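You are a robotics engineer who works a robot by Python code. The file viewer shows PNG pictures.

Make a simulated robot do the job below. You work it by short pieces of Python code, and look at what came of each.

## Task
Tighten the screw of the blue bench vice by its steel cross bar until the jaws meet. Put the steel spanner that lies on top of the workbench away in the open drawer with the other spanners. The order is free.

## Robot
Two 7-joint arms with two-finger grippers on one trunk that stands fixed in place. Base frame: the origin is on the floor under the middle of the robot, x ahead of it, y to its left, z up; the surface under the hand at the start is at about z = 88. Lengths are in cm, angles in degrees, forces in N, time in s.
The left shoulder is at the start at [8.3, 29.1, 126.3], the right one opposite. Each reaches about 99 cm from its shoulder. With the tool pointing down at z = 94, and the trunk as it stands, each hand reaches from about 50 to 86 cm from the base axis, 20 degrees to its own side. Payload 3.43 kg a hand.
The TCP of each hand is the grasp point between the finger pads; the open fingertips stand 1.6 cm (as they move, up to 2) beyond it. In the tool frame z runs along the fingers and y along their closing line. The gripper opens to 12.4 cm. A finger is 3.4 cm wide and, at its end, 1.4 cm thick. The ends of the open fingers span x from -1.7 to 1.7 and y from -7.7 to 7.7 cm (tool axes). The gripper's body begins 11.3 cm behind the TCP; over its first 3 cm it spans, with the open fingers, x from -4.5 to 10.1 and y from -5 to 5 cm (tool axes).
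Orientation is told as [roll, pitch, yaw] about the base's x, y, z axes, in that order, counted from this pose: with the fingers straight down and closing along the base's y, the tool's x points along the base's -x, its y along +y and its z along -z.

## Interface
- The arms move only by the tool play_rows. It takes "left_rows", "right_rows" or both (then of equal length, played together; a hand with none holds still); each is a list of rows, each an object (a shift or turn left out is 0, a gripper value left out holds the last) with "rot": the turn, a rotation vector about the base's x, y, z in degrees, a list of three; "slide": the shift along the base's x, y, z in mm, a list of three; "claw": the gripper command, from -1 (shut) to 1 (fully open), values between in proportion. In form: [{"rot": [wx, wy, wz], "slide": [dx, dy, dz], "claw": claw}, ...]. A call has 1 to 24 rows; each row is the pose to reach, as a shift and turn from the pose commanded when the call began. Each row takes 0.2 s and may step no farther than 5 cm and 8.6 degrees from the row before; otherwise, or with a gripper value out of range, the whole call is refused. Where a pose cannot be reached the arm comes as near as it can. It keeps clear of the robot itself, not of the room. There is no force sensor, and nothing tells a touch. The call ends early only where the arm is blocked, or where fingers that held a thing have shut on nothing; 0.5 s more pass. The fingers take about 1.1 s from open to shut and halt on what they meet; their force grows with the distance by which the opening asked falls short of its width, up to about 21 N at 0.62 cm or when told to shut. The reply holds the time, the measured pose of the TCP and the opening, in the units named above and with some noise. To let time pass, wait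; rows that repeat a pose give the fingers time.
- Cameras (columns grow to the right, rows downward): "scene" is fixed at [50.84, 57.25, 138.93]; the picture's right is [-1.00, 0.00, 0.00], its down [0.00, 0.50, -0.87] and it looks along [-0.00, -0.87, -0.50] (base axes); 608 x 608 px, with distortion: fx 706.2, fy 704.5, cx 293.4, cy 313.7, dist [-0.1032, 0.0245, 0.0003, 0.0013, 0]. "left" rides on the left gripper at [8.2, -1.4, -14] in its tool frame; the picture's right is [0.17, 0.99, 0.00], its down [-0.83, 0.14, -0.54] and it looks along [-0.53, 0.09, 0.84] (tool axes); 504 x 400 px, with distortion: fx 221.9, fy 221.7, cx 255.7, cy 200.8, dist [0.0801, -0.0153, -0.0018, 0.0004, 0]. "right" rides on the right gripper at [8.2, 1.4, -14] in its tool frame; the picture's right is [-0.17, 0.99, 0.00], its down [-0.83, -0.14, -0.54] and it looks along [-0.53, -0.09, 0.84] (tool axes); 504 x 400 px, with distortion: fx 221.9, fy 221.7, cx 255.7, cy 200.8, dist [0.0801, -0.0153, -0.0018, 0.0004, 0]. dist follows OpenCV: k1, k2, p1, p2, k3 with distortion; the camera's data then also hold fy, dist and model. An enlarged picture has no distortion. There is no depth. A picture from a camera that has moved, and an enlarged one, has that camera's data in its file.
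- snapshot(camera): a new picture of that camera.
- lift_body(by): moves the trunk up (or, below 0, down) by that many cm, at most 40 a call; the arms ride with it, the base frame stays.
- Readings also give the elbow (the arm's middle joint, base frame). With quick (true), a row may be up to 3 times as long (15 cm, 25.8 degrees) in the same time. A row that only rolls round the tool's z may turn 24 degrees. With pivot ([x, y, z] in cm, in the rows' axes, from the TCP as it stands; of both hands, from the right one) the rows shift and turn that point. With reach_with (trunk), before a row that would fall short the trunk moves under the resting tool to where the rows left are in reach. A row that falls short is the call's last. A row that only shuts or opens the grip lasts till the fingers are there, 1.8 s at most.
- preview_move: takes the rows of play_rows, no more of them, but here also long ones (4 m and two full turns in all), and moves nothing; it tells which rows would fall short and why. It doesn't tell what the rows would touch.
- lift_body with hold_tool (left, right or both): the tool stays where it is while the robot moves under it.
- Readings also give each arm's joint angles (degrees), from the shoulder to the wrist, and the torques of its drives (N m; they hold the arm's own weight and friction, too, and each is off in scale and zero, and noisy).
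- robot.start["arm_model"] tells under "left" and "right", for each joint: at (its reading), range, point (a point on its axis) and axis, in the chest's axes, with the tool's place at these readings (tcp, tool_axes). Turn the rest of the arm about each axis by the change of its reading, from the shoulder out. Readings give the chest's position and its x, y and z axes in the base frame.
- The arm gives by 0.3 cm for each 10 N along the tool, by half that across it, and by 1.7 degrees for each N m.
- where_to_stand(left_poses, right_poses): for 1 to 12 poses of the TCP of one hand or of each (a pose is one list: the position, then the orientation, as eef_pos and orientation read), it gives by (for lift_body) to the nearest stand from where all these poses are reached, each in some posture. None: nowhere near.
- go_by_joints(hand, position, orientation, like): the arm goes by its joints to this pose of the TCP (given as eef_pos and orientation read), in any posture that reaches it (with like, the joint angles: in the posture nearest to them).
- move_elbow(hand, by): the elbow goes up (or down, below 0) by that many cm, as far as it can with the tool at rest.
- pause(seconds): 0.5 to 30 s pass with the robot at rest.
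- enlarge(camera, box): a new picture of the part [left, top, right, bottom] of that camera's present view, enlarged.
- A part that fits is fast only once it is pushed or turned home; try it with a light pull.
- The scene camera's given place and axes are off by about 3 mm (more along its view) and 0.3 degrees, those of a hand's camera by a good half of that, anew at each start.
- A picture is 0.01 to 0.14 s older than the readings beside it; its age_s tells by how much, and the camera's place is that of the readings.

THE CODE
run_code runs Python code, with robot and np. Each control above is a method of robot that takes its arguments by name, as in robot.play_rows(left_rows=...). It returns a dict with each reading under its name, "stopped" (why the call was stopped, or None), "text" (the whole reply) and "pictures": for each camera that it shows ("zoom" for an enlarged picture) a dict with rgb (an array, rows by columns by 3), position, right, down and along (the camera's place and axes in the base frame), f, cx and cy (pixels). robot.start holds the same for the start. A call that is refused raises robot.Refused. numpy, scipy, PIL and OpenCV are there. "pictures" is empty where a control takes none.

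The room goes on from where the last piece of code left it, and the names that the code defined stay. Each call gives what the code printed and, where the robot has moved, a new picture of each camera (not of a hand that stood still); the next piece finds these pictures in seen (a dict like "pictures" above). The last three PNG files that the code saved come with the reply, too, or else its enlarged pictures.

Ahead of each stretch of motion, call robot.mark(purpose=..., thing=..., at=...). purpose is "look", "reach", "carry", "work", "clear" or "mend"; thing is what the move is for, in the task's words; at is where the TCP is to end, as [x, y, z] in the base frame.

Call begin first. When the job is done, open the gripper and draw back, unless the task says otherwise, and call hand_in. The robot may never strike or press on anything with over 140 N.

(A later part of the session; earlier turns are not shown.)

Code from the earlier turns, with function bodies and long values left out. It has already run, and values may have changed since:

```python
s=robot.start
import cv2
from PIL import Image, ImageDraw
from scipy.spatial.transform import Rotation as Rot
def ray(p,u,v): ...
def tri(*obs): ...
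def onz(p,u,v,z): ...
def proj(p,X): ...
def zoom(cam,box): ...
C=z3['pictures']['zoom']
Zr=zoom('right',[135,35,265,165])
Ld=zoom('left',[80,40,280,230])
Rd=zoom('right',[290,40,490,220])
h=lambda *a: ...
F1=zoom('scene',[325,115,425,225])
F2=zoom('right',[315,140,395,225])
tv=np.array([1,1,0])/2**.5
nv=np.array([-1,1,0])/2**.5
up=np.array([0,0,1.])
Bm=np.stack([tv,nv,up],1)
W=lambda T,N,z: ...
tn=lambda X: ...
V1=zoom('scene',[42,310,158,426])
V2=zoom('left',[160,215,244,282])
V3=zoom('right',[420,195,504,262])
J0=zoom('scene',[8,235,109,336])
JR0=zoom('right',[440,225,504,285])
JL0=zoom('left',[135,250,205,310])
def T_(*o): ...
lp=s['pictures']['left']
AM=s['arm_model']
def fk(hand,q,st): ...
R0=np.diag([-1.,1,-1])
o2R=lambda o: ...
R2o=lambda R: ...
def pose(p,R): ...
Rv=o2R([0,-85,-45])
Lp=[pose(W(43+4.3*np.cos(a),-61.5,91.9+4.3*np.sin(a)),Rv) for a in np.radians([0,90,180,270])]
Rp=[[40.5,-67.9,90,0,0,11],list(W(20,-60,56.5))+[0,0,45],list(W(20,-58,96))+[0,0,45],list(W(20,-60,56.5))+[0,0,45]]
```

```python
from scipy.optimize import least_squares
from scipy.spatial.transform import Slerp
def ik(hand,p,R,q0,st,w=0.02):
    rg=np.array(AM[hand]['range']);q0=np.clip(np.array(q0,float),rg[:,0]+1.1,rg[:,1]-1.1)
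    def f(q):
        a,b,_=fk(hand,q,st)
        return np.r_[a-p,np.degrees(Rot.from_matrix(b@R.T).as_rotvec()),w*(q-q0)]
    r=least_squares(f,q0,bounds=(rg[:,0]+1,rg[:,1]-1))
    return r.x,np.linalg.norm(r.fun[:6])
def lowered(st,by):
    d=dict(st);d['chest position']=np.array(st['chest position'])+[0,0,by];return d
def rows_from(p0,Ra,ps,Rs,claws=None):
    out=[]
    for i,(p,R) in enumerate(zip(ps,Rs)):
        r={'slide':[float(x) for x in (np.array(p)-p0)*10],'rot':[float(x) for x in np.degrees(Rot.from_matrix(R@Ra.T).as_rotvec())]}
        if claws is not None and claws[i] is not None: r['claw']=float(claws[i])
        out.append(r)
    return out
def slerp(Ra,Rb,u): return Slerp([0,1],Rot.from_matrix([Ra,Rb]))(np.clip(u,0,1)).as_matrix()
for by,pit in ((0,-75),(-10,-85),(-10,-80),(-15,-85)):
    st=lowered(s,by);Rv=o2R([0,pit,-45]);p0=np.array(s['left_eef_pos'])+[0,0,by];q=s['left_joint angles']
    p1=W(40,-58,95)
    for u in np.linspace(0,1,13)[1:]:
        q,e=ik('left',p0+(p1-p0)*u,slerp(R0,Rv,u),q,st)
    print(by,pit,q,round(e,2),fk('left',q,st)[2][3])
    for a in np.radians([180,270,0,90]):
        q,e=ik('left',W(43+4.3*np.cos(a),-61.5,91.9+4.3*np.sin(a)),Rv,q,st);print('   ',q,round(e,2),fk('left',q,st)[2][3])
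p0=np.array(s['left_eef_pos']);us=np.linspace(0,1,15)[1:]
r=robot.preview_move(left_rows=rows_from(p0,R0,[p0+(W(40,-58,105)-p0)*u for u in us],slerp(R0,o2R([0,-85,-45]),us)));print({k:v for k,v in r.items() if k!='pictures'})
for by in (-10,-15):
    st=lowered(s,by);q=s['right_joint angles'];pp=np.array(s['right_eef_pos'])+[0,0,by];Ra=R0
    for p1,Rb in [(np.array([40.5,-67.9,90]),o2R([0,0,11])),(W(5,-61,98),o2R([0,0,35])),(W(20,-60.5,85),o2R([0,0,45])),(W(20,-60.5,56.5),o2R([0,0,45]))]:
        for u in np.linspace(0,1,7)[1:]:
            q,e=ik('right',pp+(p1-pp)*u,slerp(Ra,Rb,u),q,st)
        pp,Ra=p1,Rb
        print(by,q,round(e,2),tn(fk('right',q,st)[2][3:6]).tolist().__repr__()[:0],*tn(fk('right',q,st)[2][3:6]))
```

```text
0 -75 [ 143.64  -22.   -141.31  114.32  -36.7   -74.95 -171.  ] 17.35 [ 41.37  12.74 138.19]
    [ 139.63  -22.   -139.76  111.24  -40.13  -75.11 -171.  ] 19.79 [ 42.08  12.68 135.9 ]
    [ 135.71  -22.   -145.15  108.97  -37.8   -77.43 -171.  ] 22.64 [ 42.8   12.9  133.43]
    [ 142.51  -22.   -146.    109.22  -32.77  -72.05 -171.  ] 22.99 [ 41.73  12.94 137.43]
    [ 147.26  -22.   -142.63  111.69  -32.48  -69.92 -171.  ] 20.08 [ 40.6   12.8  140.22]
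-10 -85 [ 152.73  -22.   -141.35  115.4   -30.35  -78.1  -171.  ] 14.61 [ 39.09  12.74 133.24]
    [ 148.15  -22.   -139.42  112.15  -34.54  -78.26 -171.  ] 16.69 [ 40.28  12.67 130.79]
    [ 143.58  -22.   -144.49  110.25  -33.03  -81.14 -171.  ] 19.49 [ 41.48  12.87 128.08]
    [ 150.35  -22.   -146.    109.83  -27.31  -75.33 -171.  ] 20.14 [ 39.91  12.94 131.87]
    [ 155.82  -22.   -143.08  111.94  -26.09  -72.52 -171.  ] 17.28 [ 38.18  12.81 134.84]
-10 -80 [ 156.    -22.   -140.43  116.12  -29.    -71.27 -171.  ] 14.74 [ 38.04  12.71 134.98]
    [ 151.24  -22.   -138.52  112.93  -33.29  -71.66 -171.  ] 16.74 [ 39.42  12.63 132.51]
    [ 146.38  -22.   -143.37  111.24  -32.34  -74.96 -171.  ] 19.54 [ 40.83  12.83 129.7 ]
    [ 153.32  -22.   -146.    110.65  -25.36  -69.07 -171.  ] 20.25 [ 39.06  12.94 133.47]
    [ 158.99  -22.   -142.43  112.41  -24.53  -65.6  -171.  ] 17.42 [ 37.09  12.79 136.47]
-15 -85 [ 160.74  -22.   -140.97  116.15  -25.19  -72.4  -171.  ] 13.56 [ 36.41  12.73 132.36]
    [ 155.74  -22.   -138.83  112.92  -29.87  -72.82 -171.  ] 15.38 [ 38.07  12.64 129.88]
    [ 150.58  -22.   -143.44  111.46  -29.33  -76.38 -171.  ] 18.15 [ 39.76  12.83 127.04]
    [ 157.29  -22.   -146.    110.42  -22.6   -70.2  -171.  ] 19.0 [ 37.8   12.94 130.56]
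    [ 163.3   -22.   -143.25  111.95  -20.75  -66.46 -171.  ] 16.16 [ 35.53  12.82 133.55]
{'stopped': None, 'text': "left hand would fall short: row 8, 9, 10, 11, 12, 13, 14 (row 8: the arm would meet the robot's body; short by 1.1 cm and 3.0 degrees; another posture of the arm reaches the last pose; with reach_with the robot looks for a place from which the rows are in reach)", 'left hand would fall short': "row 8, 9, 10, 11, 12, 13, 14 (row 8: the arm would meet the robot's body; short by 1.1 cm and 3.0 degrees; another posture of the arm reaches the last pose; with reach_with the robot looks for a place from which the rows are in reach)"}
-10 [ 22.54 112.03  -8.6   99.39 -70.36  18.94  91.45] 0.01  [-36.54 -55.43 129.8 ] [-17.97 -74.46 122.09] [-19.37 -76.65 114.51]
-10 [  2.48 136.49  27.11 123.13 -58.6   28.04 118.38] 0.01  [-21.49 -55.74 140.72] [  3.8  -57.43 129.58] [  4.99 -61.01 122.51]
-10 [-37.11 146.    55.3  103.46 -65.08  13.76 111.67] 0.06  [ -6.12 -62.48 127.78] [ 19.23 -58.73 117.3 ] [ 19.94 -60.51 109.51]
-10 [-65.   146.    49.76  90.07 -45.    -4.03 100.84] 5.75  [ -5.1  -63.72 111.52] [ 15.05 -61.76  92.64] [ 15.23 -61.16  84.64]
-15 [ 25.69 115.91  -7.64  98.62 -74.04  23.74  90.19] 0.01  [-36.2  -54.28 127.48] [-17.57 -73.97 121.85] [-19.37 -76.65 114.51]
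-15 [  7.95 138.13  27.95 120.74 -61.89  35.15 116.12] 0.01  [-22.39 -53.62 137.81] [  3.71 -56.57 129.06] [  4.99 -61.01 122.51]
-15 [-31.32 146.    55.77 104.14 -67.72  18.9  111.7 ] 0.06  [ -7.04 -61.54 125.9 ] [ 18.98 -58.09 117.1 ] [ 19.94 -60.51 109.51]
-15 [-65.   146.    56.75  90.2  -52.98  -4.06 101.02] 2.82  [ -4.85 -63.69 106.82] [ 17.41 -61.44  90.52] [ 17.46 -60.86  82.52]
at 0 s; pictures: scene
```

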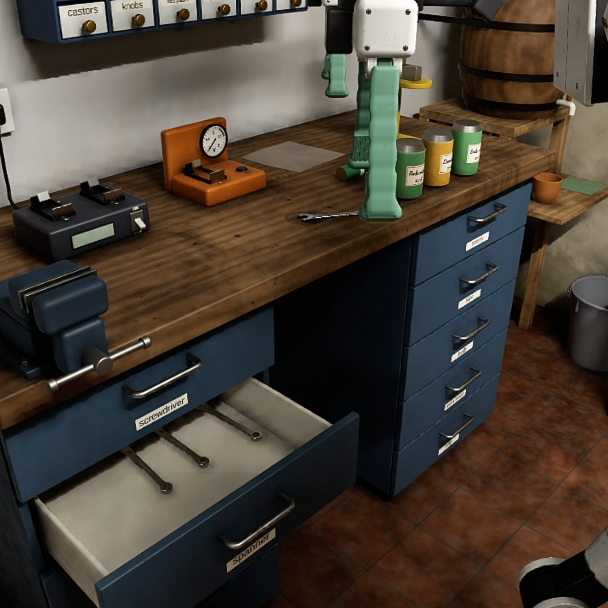

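```python
MD={}
for hd in AM:
    m=AM[hd];ax=np.array(m['axis']);ax/=np.linalg.norm(ax,axis=1)[:,None]
    Ks=[np.array([[0,-a[2],a[1]],[a[2],0,-a[0]],[-a[1],a[0],0]]) for a in ax]
    MD[hd]=dict(ax=ax,pt=np.array(m['point']),at=np.array(m['at']),K=Ks,K2=[k@k for k in Ks],tcp=np.array(m['tcp']),Rt=np.array(m['tool_axes']).T,rg=np.array(m['range']))
def fkj(hand,q,st):
    m=MD[hand];R=np.array(st['chest axes']).T;t=np.array(st['chest position'],float);pts=[];axs=[]
    th=np.radians(np.array(q)-m['at'])
    for i in range(7):
        p=m['pt'][i];pts.append(R@p+t);axs.append(R@m['ax'][i])
        Ri=np.eye(3)+np.sin(th[i])*m['K'][i]+(1-np.cos(th[i]))*m['K2'][i]
        t=t+R@(p-Ri@p);R=R@Ri
    P_=R@m['tcp']+t;pts=np.array(pts);axs=np.array(axs)
    J=np.vstack([np.cross(axs,P_-pts).T*np.pi/180,axs.T])
    return P_,R@m['Rt'],pts,J
def ik2(hand,p,R,q0,st,it=60,mg=2):
    rg=MD[hand]['rg'];lo=rg[:,0]+mg;hi=rg[:,1]-mg;q=np.clip(np.array(q0,float),lo,hi);Wt=np.array([1,1,1,.4,.4,.4])
    for k in range(it):
        a,b,pts,J=fkj(hand,q,st);e=np.r_[p-a,np.degrees(cv2.Rodrigues(R@b.T)[0].ravel())]*Wt
        n=np.linalg.norm(e)
        if n<0.01:break
        J=J*Wt[:,None];free=np.ones(7,bool)
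        for _ in range(3):
            Jf=J*free;dq=Jf.T@np.linalg.solve(Jf@Jf.T+1e-4*np.eye(6)*(1+n),e)
            bad=((q<=lo)&(dq<0))|((q>=hi)&(dq>0))
            if not bad.any():break
            free&=~bad
        dq*=min(1,25/np.abs(dq).max());q=np.clip(q+dq,lo,hi)
    return q,n
rng=np.random.default_rng(0)
def sols(hand,p,R,st,n=120,sep=22):
    rg=MD[hand]['rg'];out=[]
    for i in range(n):
        q,e=ik2(hand,p,R,rng.uniform(rg[:,0],rg[:,1]),st,40)
        if e<0.05 and all(np.abs(q-o).max()>sep for o in out):out.append(q)
    return sorted(out,key=lambda q:q[0])
def show(hand,p,R,st,**k):
    for q in sols(hand,p,R,st,**k):
        pts=fkj(hand,q,st)[2];print('   ',q.round(0),'elbow',pts[3].round(0),'TN',tn(pts[3]).round(0),tn(pts[4]).round(0))
st=lowered(s,-10)
Rz=lambda a:Rot.from_euler('z',a,degrees=True).as_matrix()
for roll in (0,90,-90):
    print('left vice roll',roll);show('left',W(43,-61,92),o2R([0,-85,-45])@Rz(roll),st)
print('left now');show('left',np.array(s['left_eef_pos']),R0,s)
print('right now');show('right',np.array(s['right_eef_pos']),R0,s)
print('right grasp');show('right',np.array([40.5,-67.9,90]),o2R([0,0,11]),st)
print('right over');show('right',W(18,-61,95),o2R([0,0,45]),st)
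print('right drop');show('right',W(20,-61,56.5),o2R([0,0,45]),st)
```

```text
left vice roll 0
code9:28: RuntimeWarning: divide by zero encountered in scalar divide
  dq*=min(1,25/np.abs(dq).max());q=np.clip(q+dq,lo,hi)
    [ 51. -21.  -8.  85. -31. -31.  -4.] elbow [25. 15. 84.] TN [28. -7. 84.] [ 43. -29.  91.]
    [ 64.   4. -44.  87. -10. -22.  29.] elbow [32. 29. 86.] TN [44. -2. 86.] [ 44. -29.  92.]
    [ 89.  16. -85.  87.  13. -22.  61.] elbow [41. 37. 97.] TN [55. -3. 97.] [ 46. -29.  93.]
    [ 116.    9. -128.   85.   33.  -32.   93.] elbow [ 47.  33. 112.] TN [ 56. -10. 112.] [ 47. -30.  95.]
left vice roll 90
    [ 58.  -5. -29.  86. -19. -24. -74.] elbow [29. 24. 84.] TN [37. -3. 84.] [ 44. -29.  92.]
    [ 69.   8. -52.  87.  -6. -21. -54.] elbow [34. 32. 88.] TN [47. -2. 88.] [ 45. -29.  92.]
    [ 84.  15. -76.  87.   8. -22. -36.] elbow [40. 36. 95.] TN [53. -3. 95.] [ 45. -29.  93.]
    [ 103.   15. -107.   86.   24.  -26.  -13.] elbow [ 45.  36. 105.] TN [ 57.  -6. 105.] [ 46. -29.  94.]
    [ 125.    1. -145.   84.   39.  -39.   18.] elbow [ 47.  28. 118.] TN [ 53. -14. 118.] [ 48. -30.  96.]
left vice roll -90
    [ 51. -21.  -8.  85. -31. -31.  87.] elbow [25. 15. 84.] TN [28. -7. 84.] [ 43. -29.  91.]
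    [ 58.  -4. -31.  86. -18. -24. 108.] elbow [29. 25. 84.] TN [38. -3. 84.] [ 44. -29.  92.]
    [ 72.  10. -57.  87.  -2. -21. 130.] elbow [35. 33. 89.] TN [48. -2. 89.] [ 45. -29.  93.]
    [ 104.   15. -108.   86.   24.  -26.  167.] elbow [ 45.  36. 105.] TN [ 57.  -6. 105.] [ 46. -29.  94.]
    [ 125.    1. -145.   84.   39.  -39. -162.] elbow [ 47.  28. 118.] TN [ 53. -14. 118.] [ 48. -30.  96.]
left now
    [ 157.   -3.  -91.   95.  -82.   37. -169.] elbow [ 39.  24. 150.] TN [ 44. -11. 150.] [ 24. -30. 148.]
right now
    [ 22. 125.  11. 103. -82.  34. 112.] elbow [ 15. -60. 148.] TN [-32. -53. 148.] [ -9. -68. 147.]
    [ 24. 139.  -7. 106. -59.  42. 118.] elbow [ 14. -55. 155.] TN [-29. -49. 155.] [ -9. -67. 146.]
    [160.  -3.  97. 105.  74.  37. 166.] elbow [ 38. -30. 151.] TN [  6. -49. 151.] [-13. -68. 147.]
right grasp
    [  4. 144. -37. 105. -12.  33. 114.] elbow [ 24. -53. 142.] TN [-21. -54. 142.] [-19. -72. 121.]
    [ 16. 127. -21. 102. -46.  27. 100.] elbow [ 16. -61. 137.] TN [-31. -55. 137.] [-18. -73. 122.]
    [ 23. 104.   0.  97. -82.  13.  88.] elbow [ 13. -66. 125.] TN [-38. -56. 125.] [-18. -75. 122.]
    [136.  12.  95.  98.  80.  14. 148.] elbow [ 44. -40. 126.] TN [  3. -60. 126.] [-20. -75. 122.]
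    [157.  17. 116. 103.  46.  27. 137.] elbow [ 38. -43. 137.] TN [ -4. -57. 137.] [-20. -73. 122.]
right over
    [-22. 145.  51. 106. -67.  25. 111.] elbow [ 36. -49. 135.] TN [-10. -60. 135.] [ 17. -58. 127.]
    [ 158.   34. -130.  107.  -66.   25.  111.] elbow [ 36. -49. 135.] TN [ -9. -60. 135.] [ 17. -58. 127.]
right drop
    [ 45.  -0.   1.  82.  -5. -97. -41.] elbow [ 22. -29.  80.] TN [ -5. -36.  80.] [ 14. -56.  80.]
    [ 45.   1.  -5.  81.  19. -97. -59.] elbow [ 22. -29.  80.] TN [ -5. -36.  80.] [ 16. -54.  80.]
    [ 48.  -2.  12.  77. -48. -97.  -8.] elbow [ 24. -29.  81.] TN [ -4. -37.  81.] [ 12. -60.  80.]
    [ 49.   2. -13.  77.  49. -97. -83.] elbow [ 24. -30.  81.] TN [ -4. -38.  81.] [ 19. -53.  80.]
    [  54.    0.  -17.   67.   81.  -97. -111.] elbow [ 27. -29.  83.] TN [ -1. -40.  83.] [ 23. -54.  80.]
    [ 55.  -0.  16.  67. -82. -97.  22.] elbow [ 27. -30.  83.] TN [ -2. -40.  83.] [ 13. -64.  80.]
    [ 79.  30. -66.  69. -77. -32.  73.] elbow [ 36. -46.  95.] TN [ -7. -58.  95.] [ 19. -65.  88.]
    [ 96.  31. -99.  73. -63. -14.  86.] elbow [ 40. -46. 102.] TN [ -5. -61. 102.] [ 20. -63.  89.]
    [ 107.   27. -123.   77.  -50.   -3.   97.] elbow [ 43. -44. 107.] TN [ -1. -62. 107.] [ 20. -61.  89.]
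    [116. -20. 144.  79.  35.   5. 162.] elbow [ 45. -18. 111.] TN [ 19. -44. 111.] [ 19. -61.  89.]
    [ 116.   19. -145.   79.  -34.    5.  110.] elbow [ 45. -40. 111.] TN [  3. -60. 111.] [ 20. -60.  89.]
at 0 s; pictures: none, as the robot has not moved
```

```python
import warnings;warnings.filterwarnings('ignore')
for pit in (-90,-85,-80):
    Rv=o2R([0,pit+0.01,-45])@Rz(180)
    Lp=[pose(W(43+4.3*np.cos(a),-61.5,91.9+4.3*np.sin(a)),Rv) for a in np.radians([0,90,180,270])]+[pose(W(40,-54,96),Rv)]
    print(pit,R2o(Rv),robot.where_to_stand(left_poses=Lp)['text'])
Rv=o2R([0,-88,-45])@Rz(180)
for by in (0,-10):
    st=lowered(s,by);print(by);show('left',W(40,-54,95.5),Rv,st);print();show('left',W(43,-62,87.6),Rv,st)
    qa=np.array(s['left_joint angles']);qb,e=ik2('left',W(40,-54,95.5),Rv,[89,16,-85,87,13,-22,-119],st);print(qb,e)
    for u in np.linspace(0,1,9):
        p,R,pts,_=fkj('left',qa+(qb-qa)*u,st);print(p,tn(p),R[:,2],pts[3])
print('edge left cam',[tn(onz(Ld,*h(*uv),88.2)) for uv in [(0,423),(140,535),(278,653)]],[tn(onz(Ld,*h(*uv),84)) for uv in [(0,342),(300,609)]])
print('edge scene',[tn(onz(V1,*h(*uv),88.2)) for uv in [(0,745),(800,385),(1210,195)]],[tn(onz(V1,*h(*uv),84)) for uv in [(0,1055),(1214,478)]])
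```

```text
-90 [  0.    89.99 135.  ] by: -10.0
-85 [  0.    84.99 135.  ] by: -10.0
-80 [  0.    79.99 135.  ] by: -10.0
0
    [  43.   -1.  -29.   94.  -17.  -16. -170.] elbow [20. 27. 90.] TN [33.  4. 90.] [ 40. -22.  94.]
    [  59.   15.  -59.   94.    6.  -15. -149.] elbow [28. 36. 94.] TN [46.  6. 94.] [ 41. -22.  95.]
    [  82.   21.  -95.   93.   30.  -20. -128.] elbow [ 38.  40. 103.] TN [ 55.   1. 103.] [ 42. -22.  95.]
    [ 111.    7. -142.   90.   57.  -38.  -99.] elbow [ 46.  32. 118.] TN [ 55. -10. 118.] [ 45. -23.  96.]

    [ 52. -16. -11.  61. -28.  -3. 169.] elbow [25. 18. 93.] TN [31. -5. 93.] [ 43. -29.  88.]
    [  58.   -2.  -42.   63.   -7.    3. -163.] elbow [29. 25. 94.] TN [38. -3. 94.] [ 43. -30.  89.]
    [  73.    6.  -77.   62.   18.    1. -133.] elbow [35. 30. 99.] TN [46. -4. 99.] [ 43. -29.  89.]
    [  92.    3. -122.   57.   41.  -15.  -97.] elbow [ 42.  28. 107.] TN [ 50. -10. 107.] [ 45. -30.  88.]
    [ 100.   -4. -144.   55.   48.  -28.  -79.] elbow [ 44.  25. 111.] TN [ 48. -13. 111.] [ 47. -30.  89.]
[  79.86   20.61  -91.     93.41   27.84  -19.27 -129.6 ] 2.9094117526630758e-05
[ 43.25  -5.15 117.52] [ 26.94 -34.22 117.52] [-0.  0. -1.] [ 37.    23.42 151.68]
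[ 44.23 -11.22 113.66] [ 23.34 -39.21 113.66] [-0.09 -0.25 -0.96] [ 41.24  25.44 146.35]
[ 45.02 -16.97 111.43] [ 19.83 -43.84 111.43] [-0.17 -0.5  -0.85] [ 44.4   27.47 140.28]
[ 46.56 -21.61 110.58] [ 17.64 -48.2  110.58] [-0.18 -0.72 -0.67] [ 46.33  29.51 133.7 ]
[ 49.44 -24.39 110.3 ] [ 17.72 -52.21 110.3 ] [-0.12 -0.88 -0.45] [ 46.96  31.54 126.88]
[ 53.71 -24.76 109.48] [ 20.47 -55.49 109.48] [ 0.02 -0.97 -0.24] [ 46.26  33.57 120.08]
[ 58.76 -22.43 107.09] [ 25.69 -57.41 107.09] [ 0.24 -0.97 -0.09] [ 44.29  35.58 113.58]
[ 63.46 -17.38 102.45] [ 32.59 -57.16 102.45] [ 0.48 -0.88 -0.01] [ 41.12  37.58 107.63]
[66.47 -9.9  95.5 ] [ 40.  -54.   95.5] [ 0.71 -0.71 -0.03] [ 36.91  39.55 102.46]
-10
    [  45.  -11.  -19.  104.  -28.  -33. -170.] elbow [21. 21. 81.] TN [30. -0. 81.] [ 41. -23.  92.]
    [  62.   14.  -51.  105.   -3.  -28. -146.] elbow [30. 36. 85.] TN [47.  4. 85.] [ 42. -22.  93.]
    [  93.   23.  -95.  104.   25.  -31. -121.] elbow [ 41.  41. 100.] TN [ 58.   0. 100.] [ 44. -23.  94.]
    [ 120.   14. -132.  103.   46.  -41.  -99.] elbow [ 46.  36. 114.] TN [ 58.  -7. 114.] [ 45. -23.  96.]

    [  55.   -7.  -28.   78.  -18.  -14. -170.] elbow [28. 23. 83.] TN [36. -3. 83.] [ 43. -30.  87.]
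    [  67.    6.  -55.   79.    0.  -11. -147.] elbow [33. 30. 87.] TN [45. -2. 87.] [ 44. -30.  87.]
    [  94.   12. -103.   77.   28.  -18. -110.] elbow [43. 34. 99.] TN [54. -6. 99.] [ 45. -30.  88.]
    [ 108.    6. -128.   75.   40.  -27.  -91.] elbow [ 46.  31. 107.] TN [ 54. -11. 107.] [ 47. -30.  89.]
[  86.95   23.32  -86.17  104.5    19.78  -30.19 -125.61] 1.1148069139896003e-05
[ 43.25  -5.15 107.52] [ 26.94 -34.22 107.52] [-0.  0. -1.] [ 37.    23.42 141.68]
[ 44.27 -10.74 104.09] [ 23.71 -38.9  104.09] [-0.06 -0.24 -0.97] [ 40.93  25.66 136.9 ]
[ 44.92 -16.2  102.36] [ 20.3  -43.22 102.36] [-0.11 -0.49 -0.87] [ 43.93  27.92 131.45]
[ 46.09 -20.69 102.23] [ 17.96 -47.22 102.23] [-0.12 -0.71 -0.7 ] [ 45.9   30.18 125.55]
[ 48.49 -23.43 103.05] [ 17.72 -50.86 103.05] [-0.06 -0.87 -0.49] [ 46.77  32.44 119.39]
[ 52.35 -23.87 103.75] [ 20.14 -53.89 103.75] [ 0.07 -0.96 -0.28] [ 46.5   34.69 113.2 ]
[ 57.29 -21.7  103.22] [ 25.17 -55.85 103.22] [ 0.27 -0.96 -0.11] [ 45.11  36.93 107.22]
[ 62.41 -16.93 100.59] [ 32.16 -56.1  100.59] [ 0.49 -0.87 -0.03] [ 42.69  39.13 101.64]
[66.47 -9.9  95.5 ] [ 40.  -54.   95.5] [ 0.71 -0.71 -0.03] [39.33 41.3  96.68]
edge left cam [array([  9.88, -68.21,  88.2 ]), array([ 16.97, -67.98,  88.2 ]), array([ 25.3 , -68.11,  88.2 ])] [array([  6.69, -68.17,  84.  ]), array([ 24.66, -68.44,  84.  ])]
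edge scene [array([ 47.98, -68.25,  88.2 ]), array([ 36.6 , -68.34,  88.2 ]), array([ 29.93, -68.51,  88.2 ])] [array([ 48.84, -68.16,  84.  ]), array([ 30.57, -68.21,  84.  ])]
at 0 s; pictures: scene
```

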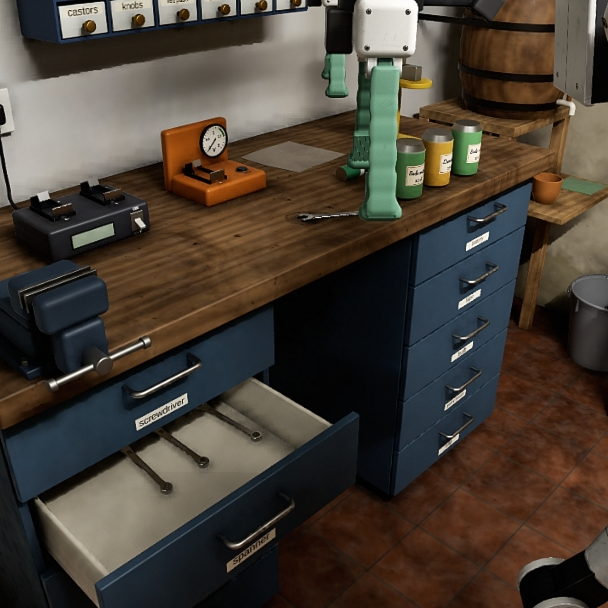

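```python
def brief(r,hands=('left','right')):
    print('stopped:',r['stopped'],'t',r['time_s'])
    for hd in hands:
        print(hd,np.array(r[hd+'_eef_pos']),'TN',tn(r[hd+'_eef_pos']),r[hd+'_orientation'],'w',r[hd+'_width'],'\n  q',r[hd+'_joint angles'],'\n  tau',r[hd+'_joint torques'],'elbow',r[hd+'_elbow'],tn(r[hd+'_elbow']))
    print(r['chest position'],np.array(r['chest axes'])[0],r['trunk travel left (down, up)'])
L=lambda a:[round(float(x),2) for x in a]
robot.mark(purpose='reach',thing='steel cross bar of the blue bench vice',at=L(W(40,-60.8,95)))
r=robot.lift_body(by=-10);brief(r);st=r
Rv=o2R([0,-88,-45])@Rz(180)
def ease(n,a=0.2):
    t=(np.arange(n)+0.5)/n;v=np.minimum(1,np.minimum(t,1-t)/a+0.15);return np.cumsum(v)/v.sum()
p0=np.array(r['left_eef_pos']);Ra=o2R(r['left_orientation']);us=ease(24,0.15);p1=W(40.1,-55.5,95.1)
ps=[p0+(p1-p0)*u for u in us];Rs=slerp(Ra,Rv,us)
q=r['left_joint angles']
for p,R in zip(ps,Rs):
    q,e=ik2('left',p,R,q,st);print(q.round(0),round(e,2),R[:,2],fkj('left',q,st)[2][3].round(0))
rows=rows_from(p0,Ra,ps,Rs,[max(-1,1-2*(i+1)/14) for i in range(24)])
print(robot.preview_move(left_rows=rows)['text'])
```

```text
stopped: None t 1.8
left [ 43.06  -5.12 107.6 ] TN [ 26.83 -34.07 107.6 ] [-0.2, -0.1, 0.1] w 12.4 
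  q [161.8, -3.3, -89.7, 98.2, -81.6, 36.1, -165.6] 
  tau [18.94, 9.67, 7.73, -2.99, 0.58, -0.07, -0.18] elbow [40.54, 23.71, 139.73] [ 45.43 -11.9  139.73]
right [ 43.25 -58.82 105.77] TN [-11.01 -72.17 105.77] [0.0, -0.2, -0.1] w 12.38 
  q [30.7, 123.8, 8.1, 106.2, -82.2, 32.9, 112.3] 
  tau [11.62, 14.11, 11.53, -5.29, 0.57, -0.26, -0.02] elbow [14.67, -60.85, 138.48] [-32.65 -53.4  138.48]
[8.11, 0.06, 117.91] [ 0.82 -0.   -0.57] [-31.9, 27.1]
[ 161.   -2.  -90.   98.  -81.   36. -165.] 0.0 [-0.01 -0.03 -1.  ] [ 41.  24. 139.]
[ 159.   -0.  -89.   98.  -80.   34. -162.] 0.0 [-0.02 -0.07 -1.  ] [ 42.  26. 138.]
[ 156.    2.  -88.   99.  -78.   32. -159.] 0.0 [-0.04 -0.14 -0.99] [ 43.  28. 137.]
[ 153.    6.  -87.  100.  -75.   30. -155.] 0.0 [-0.06 -0.23 -0.97] [ 44.  30. 135.]
[ 149.    9.  -86.  101.  -72.   27. -151.] 0.0 [-0.07 -0.31 -0.95] [ 45.  32. 133.]
[ 146.   12.  -85.  102.  -69.   24. -147.] 0.0 [-0.07 -0.39 -0.92] [ 45.  34. 131.]
[ 142.   15.  -84.  103.  -66.   21. -144.] 0.0 [-0.07 -0.47 -0.88] [ 46.  36. 128.]
[ 139.   18.  -83.  104.  -63.   18. -140.] 0.0 [-0.05 -0.54 -0.84] [ 46.  38. 126.]
[ 135.   20.  -82.  106.  -60.   15. -137.] 0.0 [-0.03 -0.61 -0.79] [ 46.  40. 124.]
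[ 131.   23.  -81.  107.  -56.   11. -135.] 0.0 [-0.01 -0.68 -0.74] [ 46.  41. 121.]
[ 127.   25.  -80.  108.  -52.    8. -132.] 0.0 [ 0.03 -0.73 -0.68] [ 46.  43. 119.]
[ 124.   27.  -79.  109.  -48.    4. -130.] 0.0 [ 0.07 -0.78 -0.62] [ 46.  44. 117.]
[ 120.   28.  -78.  109.  -44.    0. -129.] 0.0 [ 0.12 -0.82 -0.56] [ 45.  45. 114.]
[ 116.   29.  -78.  110.  -40.   -4. -127.] 0.0 [ 0.17 -0.85 -0.5 ] [ 44.  45. 112.]
[ 111.   30.  -77.  110.  -35.   -8. -127.] 0.0 [ 0.23 -0.87 -0.43] [ 44.  46. 109.]
[ 107.   30.  -76.  111.  -30.  -11. -126.] 0.0 [ 0.29 -0.88 -0.37] [ 43.  46. 107.]
[ 103.   30.  -76.  111.  -24.  -15. -126.] 0.0 [ 0.35 -0.88 -0.31] [ 42.  46. 105.]
[  99.   30.  -75.  110.  -18.  -18. -127.] 0.0 [ 0.41 -0.88 -0.25] [ 42.  46. 102.]
[  95.   29.  -75.  109.  -12.  -21. -128.] 0.0 [ 0.48 -0.86 -0.2 ] [ 41.  45. 100.]
[  91.   27.  -74.  108.   -6.  -24. -130.] 0.0 [ 0.54 -0.83 -0.15] [40. 44. 98.]
[  87.   25.  -74.  107.    1.  -26. -131.] 0.0 [ 0.6  -0.79 -0.1 ] [39. 42. 95.]
[  84.   22.  -73.  105.    7.  -27. -133.] 0.0 [ 0.66 -0.75 -0.07] [38. 41. 93.]
[  82.   21.  -73.  104.   11.  -28. -134.] 0.0 [ 0.69 -0.72 -0.04] [38. 40. 92.]
[  81.   20.  -73.  103.   13.  -28. -135.] 0.0 [ 0.71 -0.71 -0.03] [37. 39. 92.]
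every row is in reach
at 2 s; pictures: scene, right, left
```

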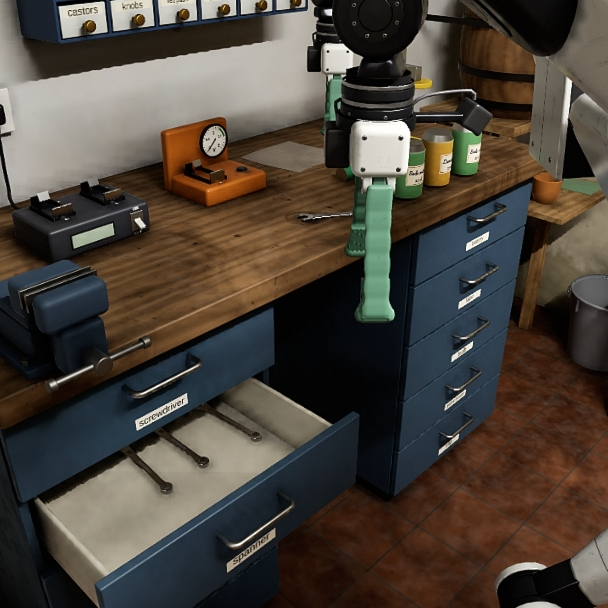

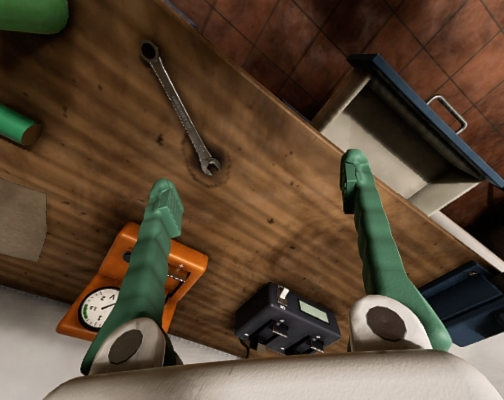

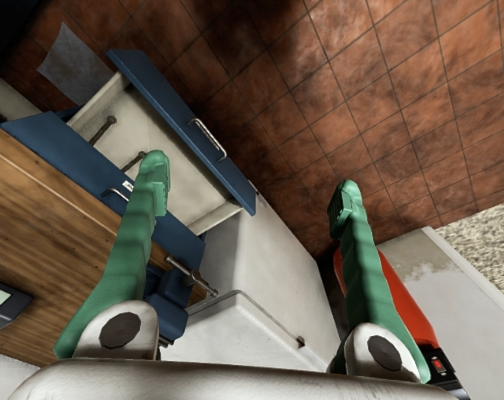

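```python
lp2=seen['left'];rp2=seen['right']
print('white table corner',tri((lp,417,218),(lp2,430,227)))
X,e=tri((lp,240,268),(lp2,237,292));print('fridge corner',X,tn(X),e)
print(proj(lp2,[[50.8,57.2,100],[50.8,57.2,50],[50.8,57.2,0],[46,46,100],[40,44,90]]))
Zr2=zoom('right',[105,30,265,190]);V2b=zoom('left',[150,240,234,307]);robot.enlarge(camera='left',box=[330,160,504,400])
```

```text
white table corner (array([103.79, 108.59,  15.06]), array([0.62, 0.62]))
fridge corner [99.64 -1.7  75.88] [ 69.26 -71.66  75.88] [0.23 0.23]
[[708.49 280.16]
 [445.32 149.51]
 [374.89 115.47]
 [682.71 243.94]
 [612.28 160.3 ]]
at 2 s; pictures: 031_zoom.png, 032_zoom.png, 033_zoom.png
```

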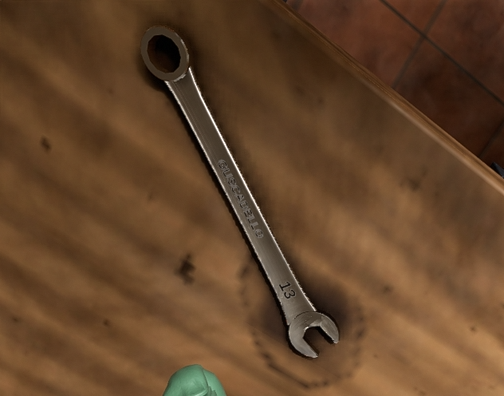

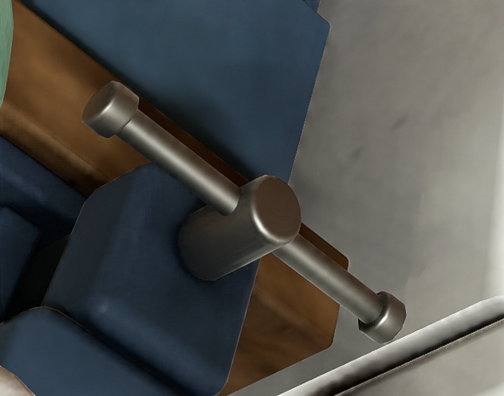

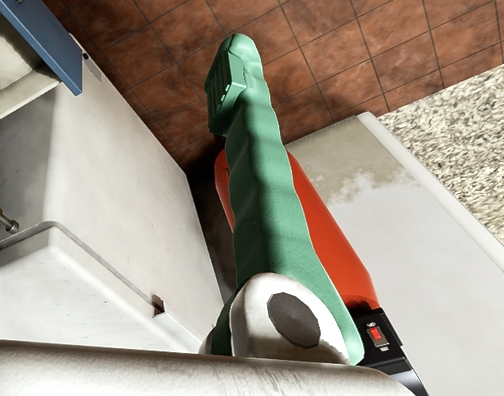

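```python
print('hub face',T_((V1,*h(664,586)),(V2b,278,207)),'far',T_((V1,*h(1083,338)),(V2b,111,109)),'near',T_((V1,*h(105,787)),(V2b,382,317)))
CMD={'left':[np.array([43.07,-5.09,107.58]),o2R([-0.1,-0.05,0.1])],'right':[np.array([43.31,-58.87,105.73]),o2R([0,0,0])]}
def play(hand,ps,Rs,claws=None,preview=False,**kw):
    global st
    if isinstance(Rs,np.ndarray) and Rs.ndim==2: Rs=[Rs]*len(ps)
    rows=rows_from(*CMD[hand],ps,Rs,claws)
    if preview: return robot.preview_move(**{hand+'_rows':rows})['text']
    r=robot.play_rows(**{hand+'_rows':rows},**kw);st=r
    CMD[hand]=[np.array(ps[-1],float),np.array(Rs[-1])]
    brief(r,(hand,))
    print('  err TN',tn(np.array(r[hand+'_eef_pos'])-ps[-1]),'rot',tn(np.degrees(Rot.from_matrix(o2R(r[hand+'_orientation'])@Rs[-1].T).as_rotvec())))
    if r['stopped'] or 'short' in r['text']: print(r['text'])
    return r
r=play('left',ps,Rs,[max(-1,1-2*(i+1)/14) for i in range(24)])
```

```text
hub face (array([ 43.03, -60.29,  91.8 ]), array([0.15, 0.15])) far (array([ 36.47, -61.32,  91.84]), array([0.14, 0.14])) near (array([ 49.59, -61.34,  91.79]), array([0.1, 0.1]))
stopped: None t 7.0
left [ 67.6  -10.89  95.02] TN [ 40.1  -55.5   95.02] [4.2, 88.0, 138.9] w 0.0 
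  q [85.4, 20.9, -79.1, 103.0, 16.5, -28.7, -131.1] 
  tau [21.9, -2.89, 9.45, 5.48, 2.55, 1.39, -0.28] elbow [38.68, 39.97, 93.96] [55.61  0.91 93.96]
[8.14, 0.01, 118.02] [ 0.82  0.   -0.57] [-31.9, 27.1]
  err TN [ 0.   -0.   -0.08] rot [-0.    0.15 -0.3 ]
at 7 s; pictures: scene, left
```

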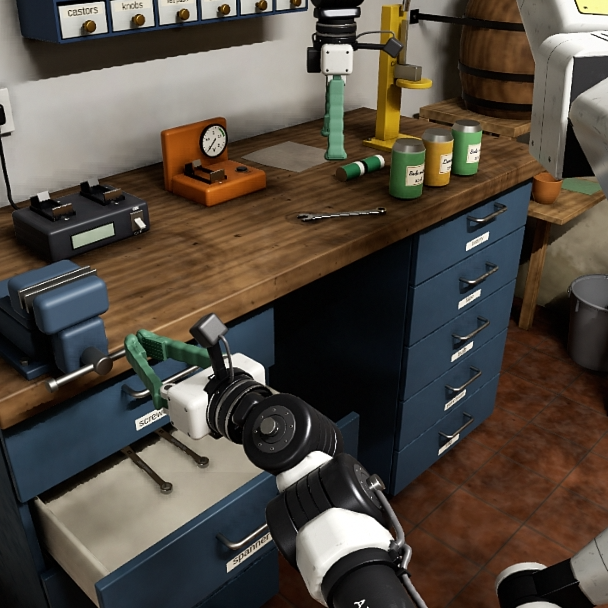

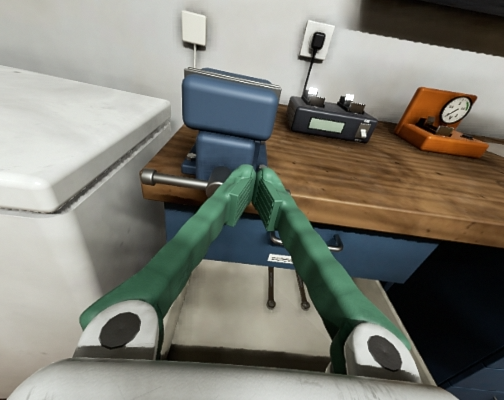

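```python
G1=zoom('scene',[100,310,201,411]);G2=zoom('left',[205,150,305,229]);Zs2=zoom('scene',[292,165,393,266])
pt=np.array(st['left_eef_pos']);Rt=o2R(st['left_orientation'])
def overlay(p,pts,name,sc=2,lines=()):
    im=cv2.resize(p['rgb'],None,fx=sc,fy=sc,interpolation=cv2.INTER_CUBIC).copy()
    for X in pts:
        u,v=(proj(p,X)[0]+0.5)*sc-0.5;cv2.circle(im,(int(round(u)),int(round(v))),3,(255,0,0),-1)
    for ln in lines:
        uv=((proj(p,np.array(ln))+0.5)*sc-0.5).round().astype(np.int32);cv2.polylines(im,[uv],False,(255,255,0),1,cv2.LINE_AA)
    Image.fromarray(im).save(name+'.png')
tl=lambda x,y,z:pt+Rt@np.array([x,y,z])
grid=[[tl(1.5,y,-3),tl(1.5,y,2)] for y in range(-3,4)]+[[tl(1.5,-3,z),tl(1.5,3,z)] for z in range(-3,3)]
overlay(G1,[tl(1.5,0,0)],'g1',lines=grid);overlay(G2,[tl(1.5,0,0)],'g2',lines=grid);overlay(Zs2,[],'g3')
```

```text
at 7 s; pictures: g1.png, g2.png, g3.png
```

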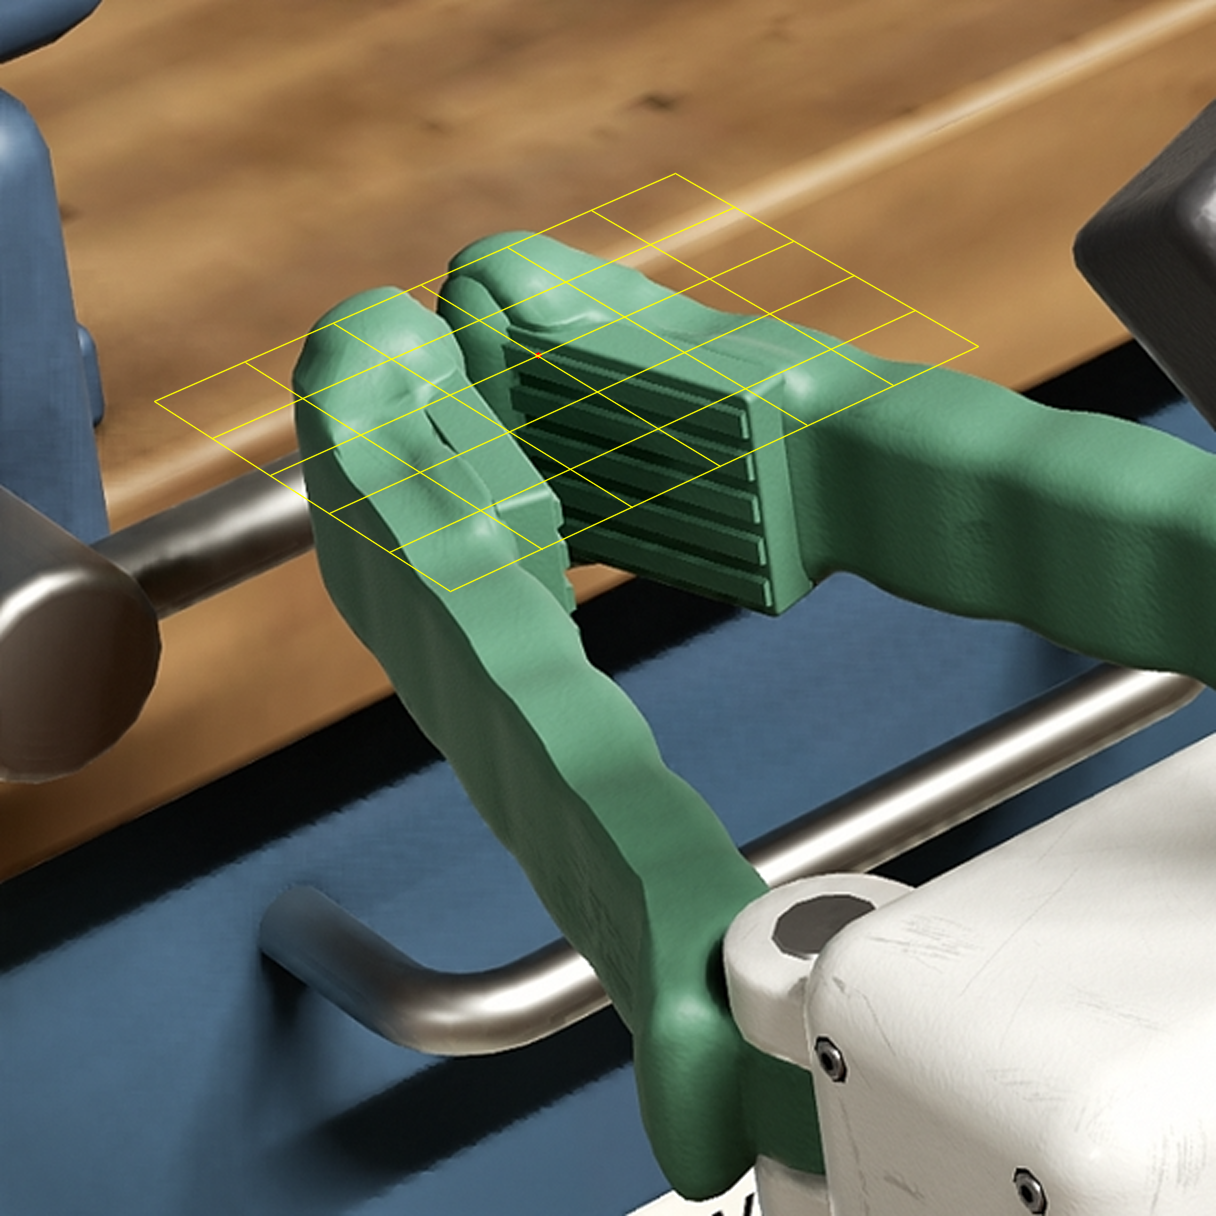

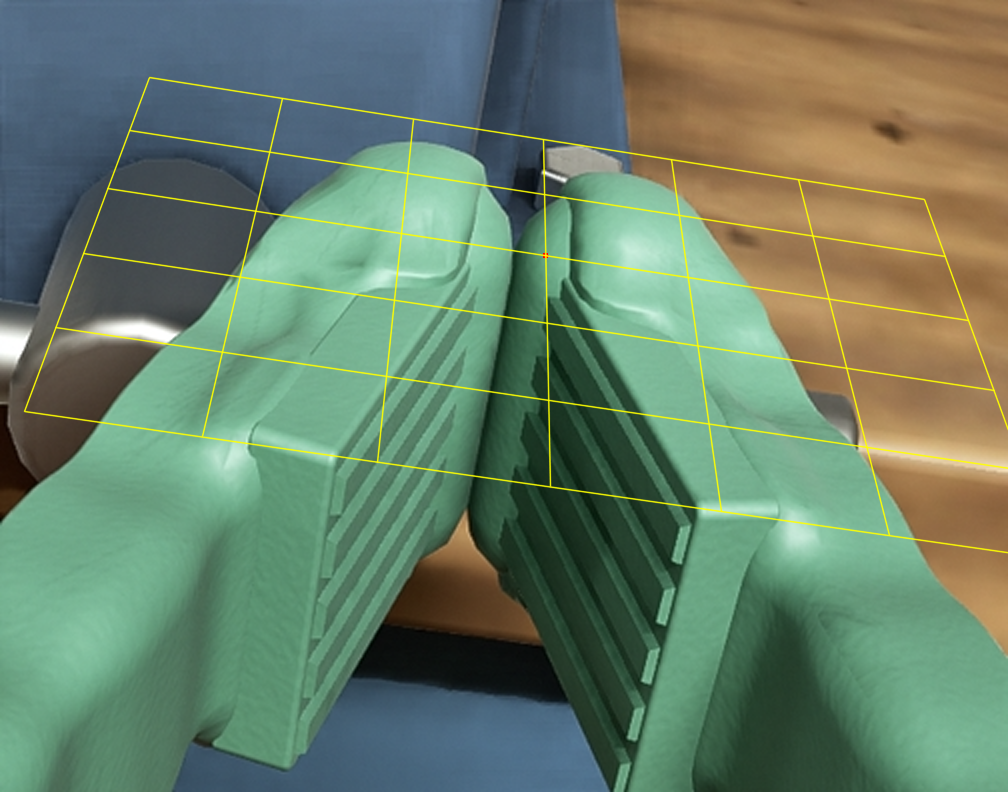

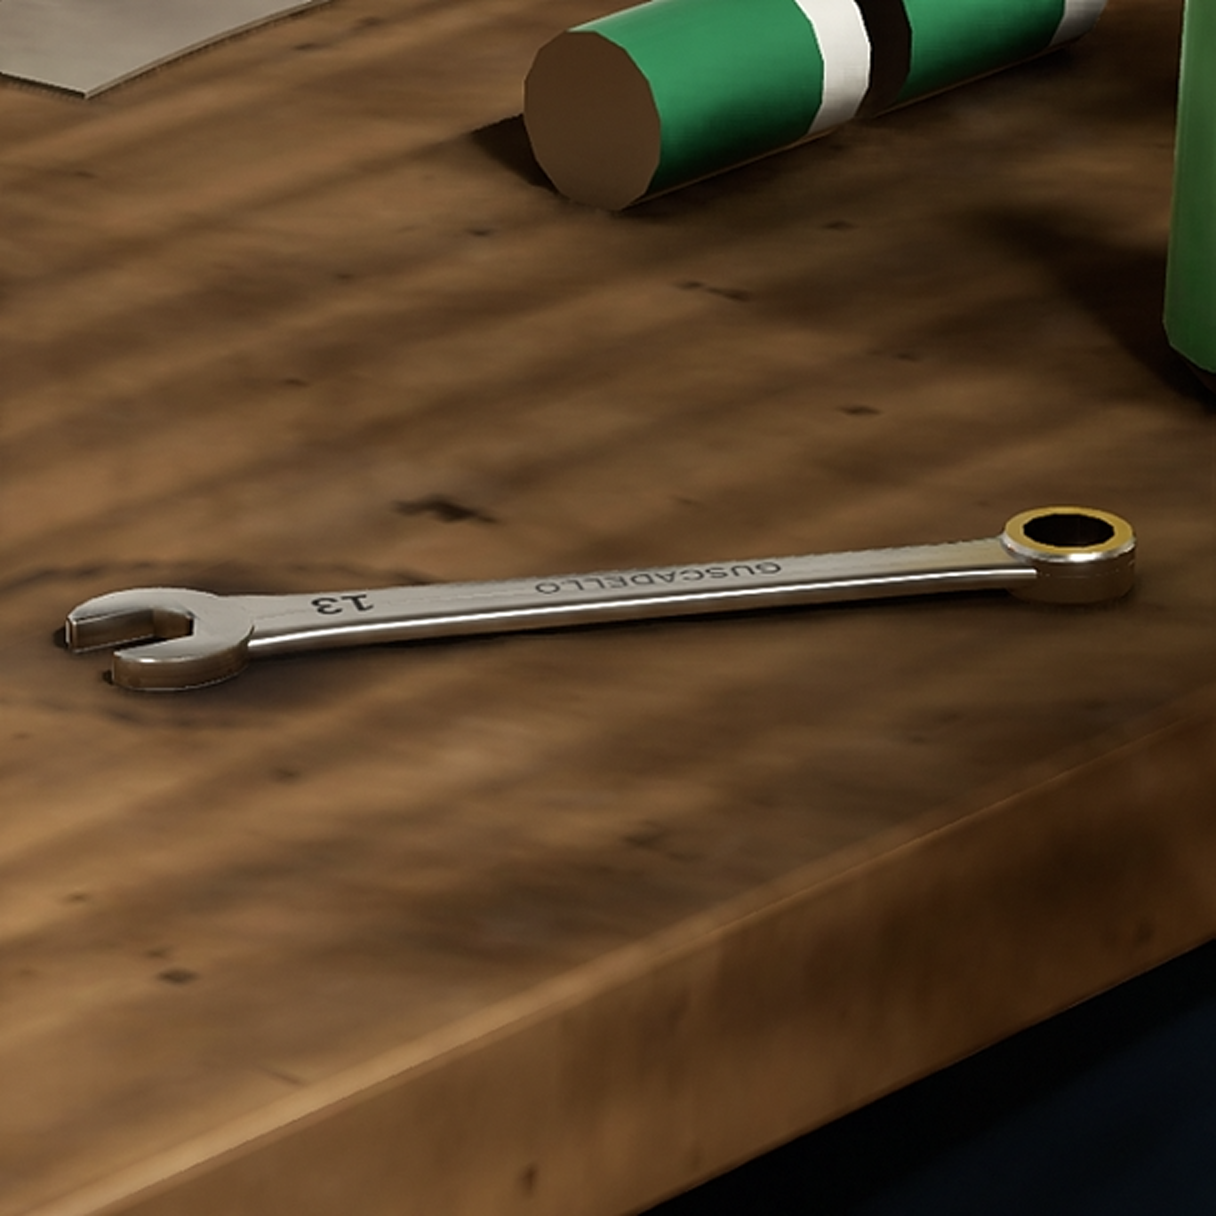

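```python
def onT(p,u,v,T):
    o,d=ray(p,u,v);return o+d*(T-o@tv)/(d@tv)
def onN(p,u,v,N):
    o,d=ray(p,u,v);return o+d*(N-o@nv)/(d@nv)
print('hub base',tn(onT(V3,*h(803,402),43)),tn(onT(V3,*h(930,500),43)),'bar',tn(onT(V3,*h(965,338),42)),tn(onT(V3,*h(818,188),36.5)))
print('upper block front',tn(onT(C,470,176,46)),tn(onT(C,500,200,47)))
G3=zoom('left',[130,60,300,220])
Tc,zc,Nb=43.03,91.82,-61.32
def circ(N,R,T0=None,z0=None): return [W(Tc-R*np.sin(a),N,zc+R*np.cos(a)) for a in np.linspace(0,2*np.pi,60)]
def barline(N,ang): a=np.radians(ang);return [W(Tc-k*np.sin(a),N,zc+k*np.cos(a)) for k in (-7.05,7.05)]
overlay(G3,[W(49.58,Nb,zc)],'g1',lines=[circ(-60.28,1.1),circ(-63.5,1.1),barline(Nb,90)])
from scipy.ndimage import map_coordinates
def gauge(p,plot=False):
    g=p['rgb'].astype(float).mean(2);Ns=np.arange(-70.3,-66.8,0.005)
    prof=np.zeros(len(Ns))
    for T in np.linspace(40,46,25):
        uv=proj(p,np.array([W(T,N,100.45) for N in Ns]));prof+=map_coordinates(g,[uv[:,1],uv[:,0]],order=1)/25
    from scipy.signal import find_peaks
    pk,_=find_peaks(prof,prominence=25);out=[]
    for k in pk:
        sl=slice(max(0,k-20),k+21);w=np.clip(prof[sl]-(prof[k]-40),0,None);out.append((Ns[sl]@w)/w.sum())
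    return np.array(out),Ns,prof
pk,Ns,prof=gauge(J0);print(pk.round(3).tolist(),np.diff(pk).round(3).tolist());print([(round(n,2),int(v)) for n,v in zip(Ns[::8],prof[::8])].__repr__().replace('np.float64',''))
J1=zoom('scene',[8,235,109,336]);print(np.diff(gauge(J1)[0]).round(3).tolist())
print('plate (right cam)',[tn(onT(JR0,*h(*uv),38.3)) for uv in [(579,497),(607,481),(681,438),(714,421)]])
```

```text
hub base [ 43.   -63.13  91.04] [ 43.   -63.13  93.7 ] bar [ 42.   -60.84  92.25] [ 36.5  -60.73  92.33]
upper block front [ 46.   -63.57  93.84] [ 47.   -63.55  95.47]
[-69.493, -67.976] [1.517]
[((-70.3), 62), ((-70.26), 62), ((-70.22), 61), ((-70.18), 61), ((-70.14), 61), ((-70.1), 61), ((-70.06), 60), ((-70.02), 68), ((-69.98), 81), ((-69.94), 82), ((-69.9), 79), ((-69.86), 78), ((-69.82), 79), ((-69.78), 79), ((-69.74), 79), ((-69.7), 79), ((-69.66), 77), ((-69.62), 74), ((-69.58), 99), ((-69.54), 163), ((-69.5), 211), ((-69.46), 186), ((-69.42), 105), ((-69.38), 47), ((-69.34), 28), ((-69.3), 30), ((-69.26), 31), ((-69.22), 30), ((-69.18), 30), ((-69.14), 30), ((-69.1), 31), ((-69.06), 31), ((-69.02), 31), ((-68.98), 31), ((-68.94), 30), ((-68.9), 30), ((-68.86), 30), ((-68.82), 30), ((-68.78), 31), ((-68.74), 31), ((-68.7), 30), ((-68.66), 30), ((-68.62), 30), ((-68.58), 29), ((-68.54), 27), ((-68.5), 38), ((-68.46), 67), ((-68.42), 80), ((-68.38), 76), ((-68.34), 75), ((-68.3), 76), ((-68.26), 76), ((-68.22), 75), ((-68.18), 76), ((-68.14), 75), ((-68.1), 73), ((-68.06), 100), ((-68.02), 163), ((-67.98), 208), ((-67.94), 173), ((-67.9), 93), ((-67.86), 38), ((-67.82), 23), ((-67.78), 25), ((-67.74), 26), ((-67.7), 25), ((-67.66), 26), ((-67.62), 26), ((-67.58), 26), ((-67.54), 26), ((-67.5), 25), ((-67.46), 25), ((-67.42), 25), ((-67.38), 25), ((-67.34), 25),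 ((-67.3), 25), ((-67.26), 25), ((-67.22), 25), ((-67.18), 24), ((-67.14), 24), ((-67.1), 37), ((-67.06), 53), ((-67.02), 53), ((-66.98), 49), ((-66.94), 50), ((-66.9), 52), ((-66.86), 53), ((-66.82), 54)]
[1.517]
plate (right cam) [array([ 38.3 , -68.96,  98.51]), array([ 38.3 , -68.55,  98.51]), array([ 38.3 , -67.48,  98.5 ]), array([ 38.3 , -67.03,  98.53])]
at 7 s; pictures: g1.png
```

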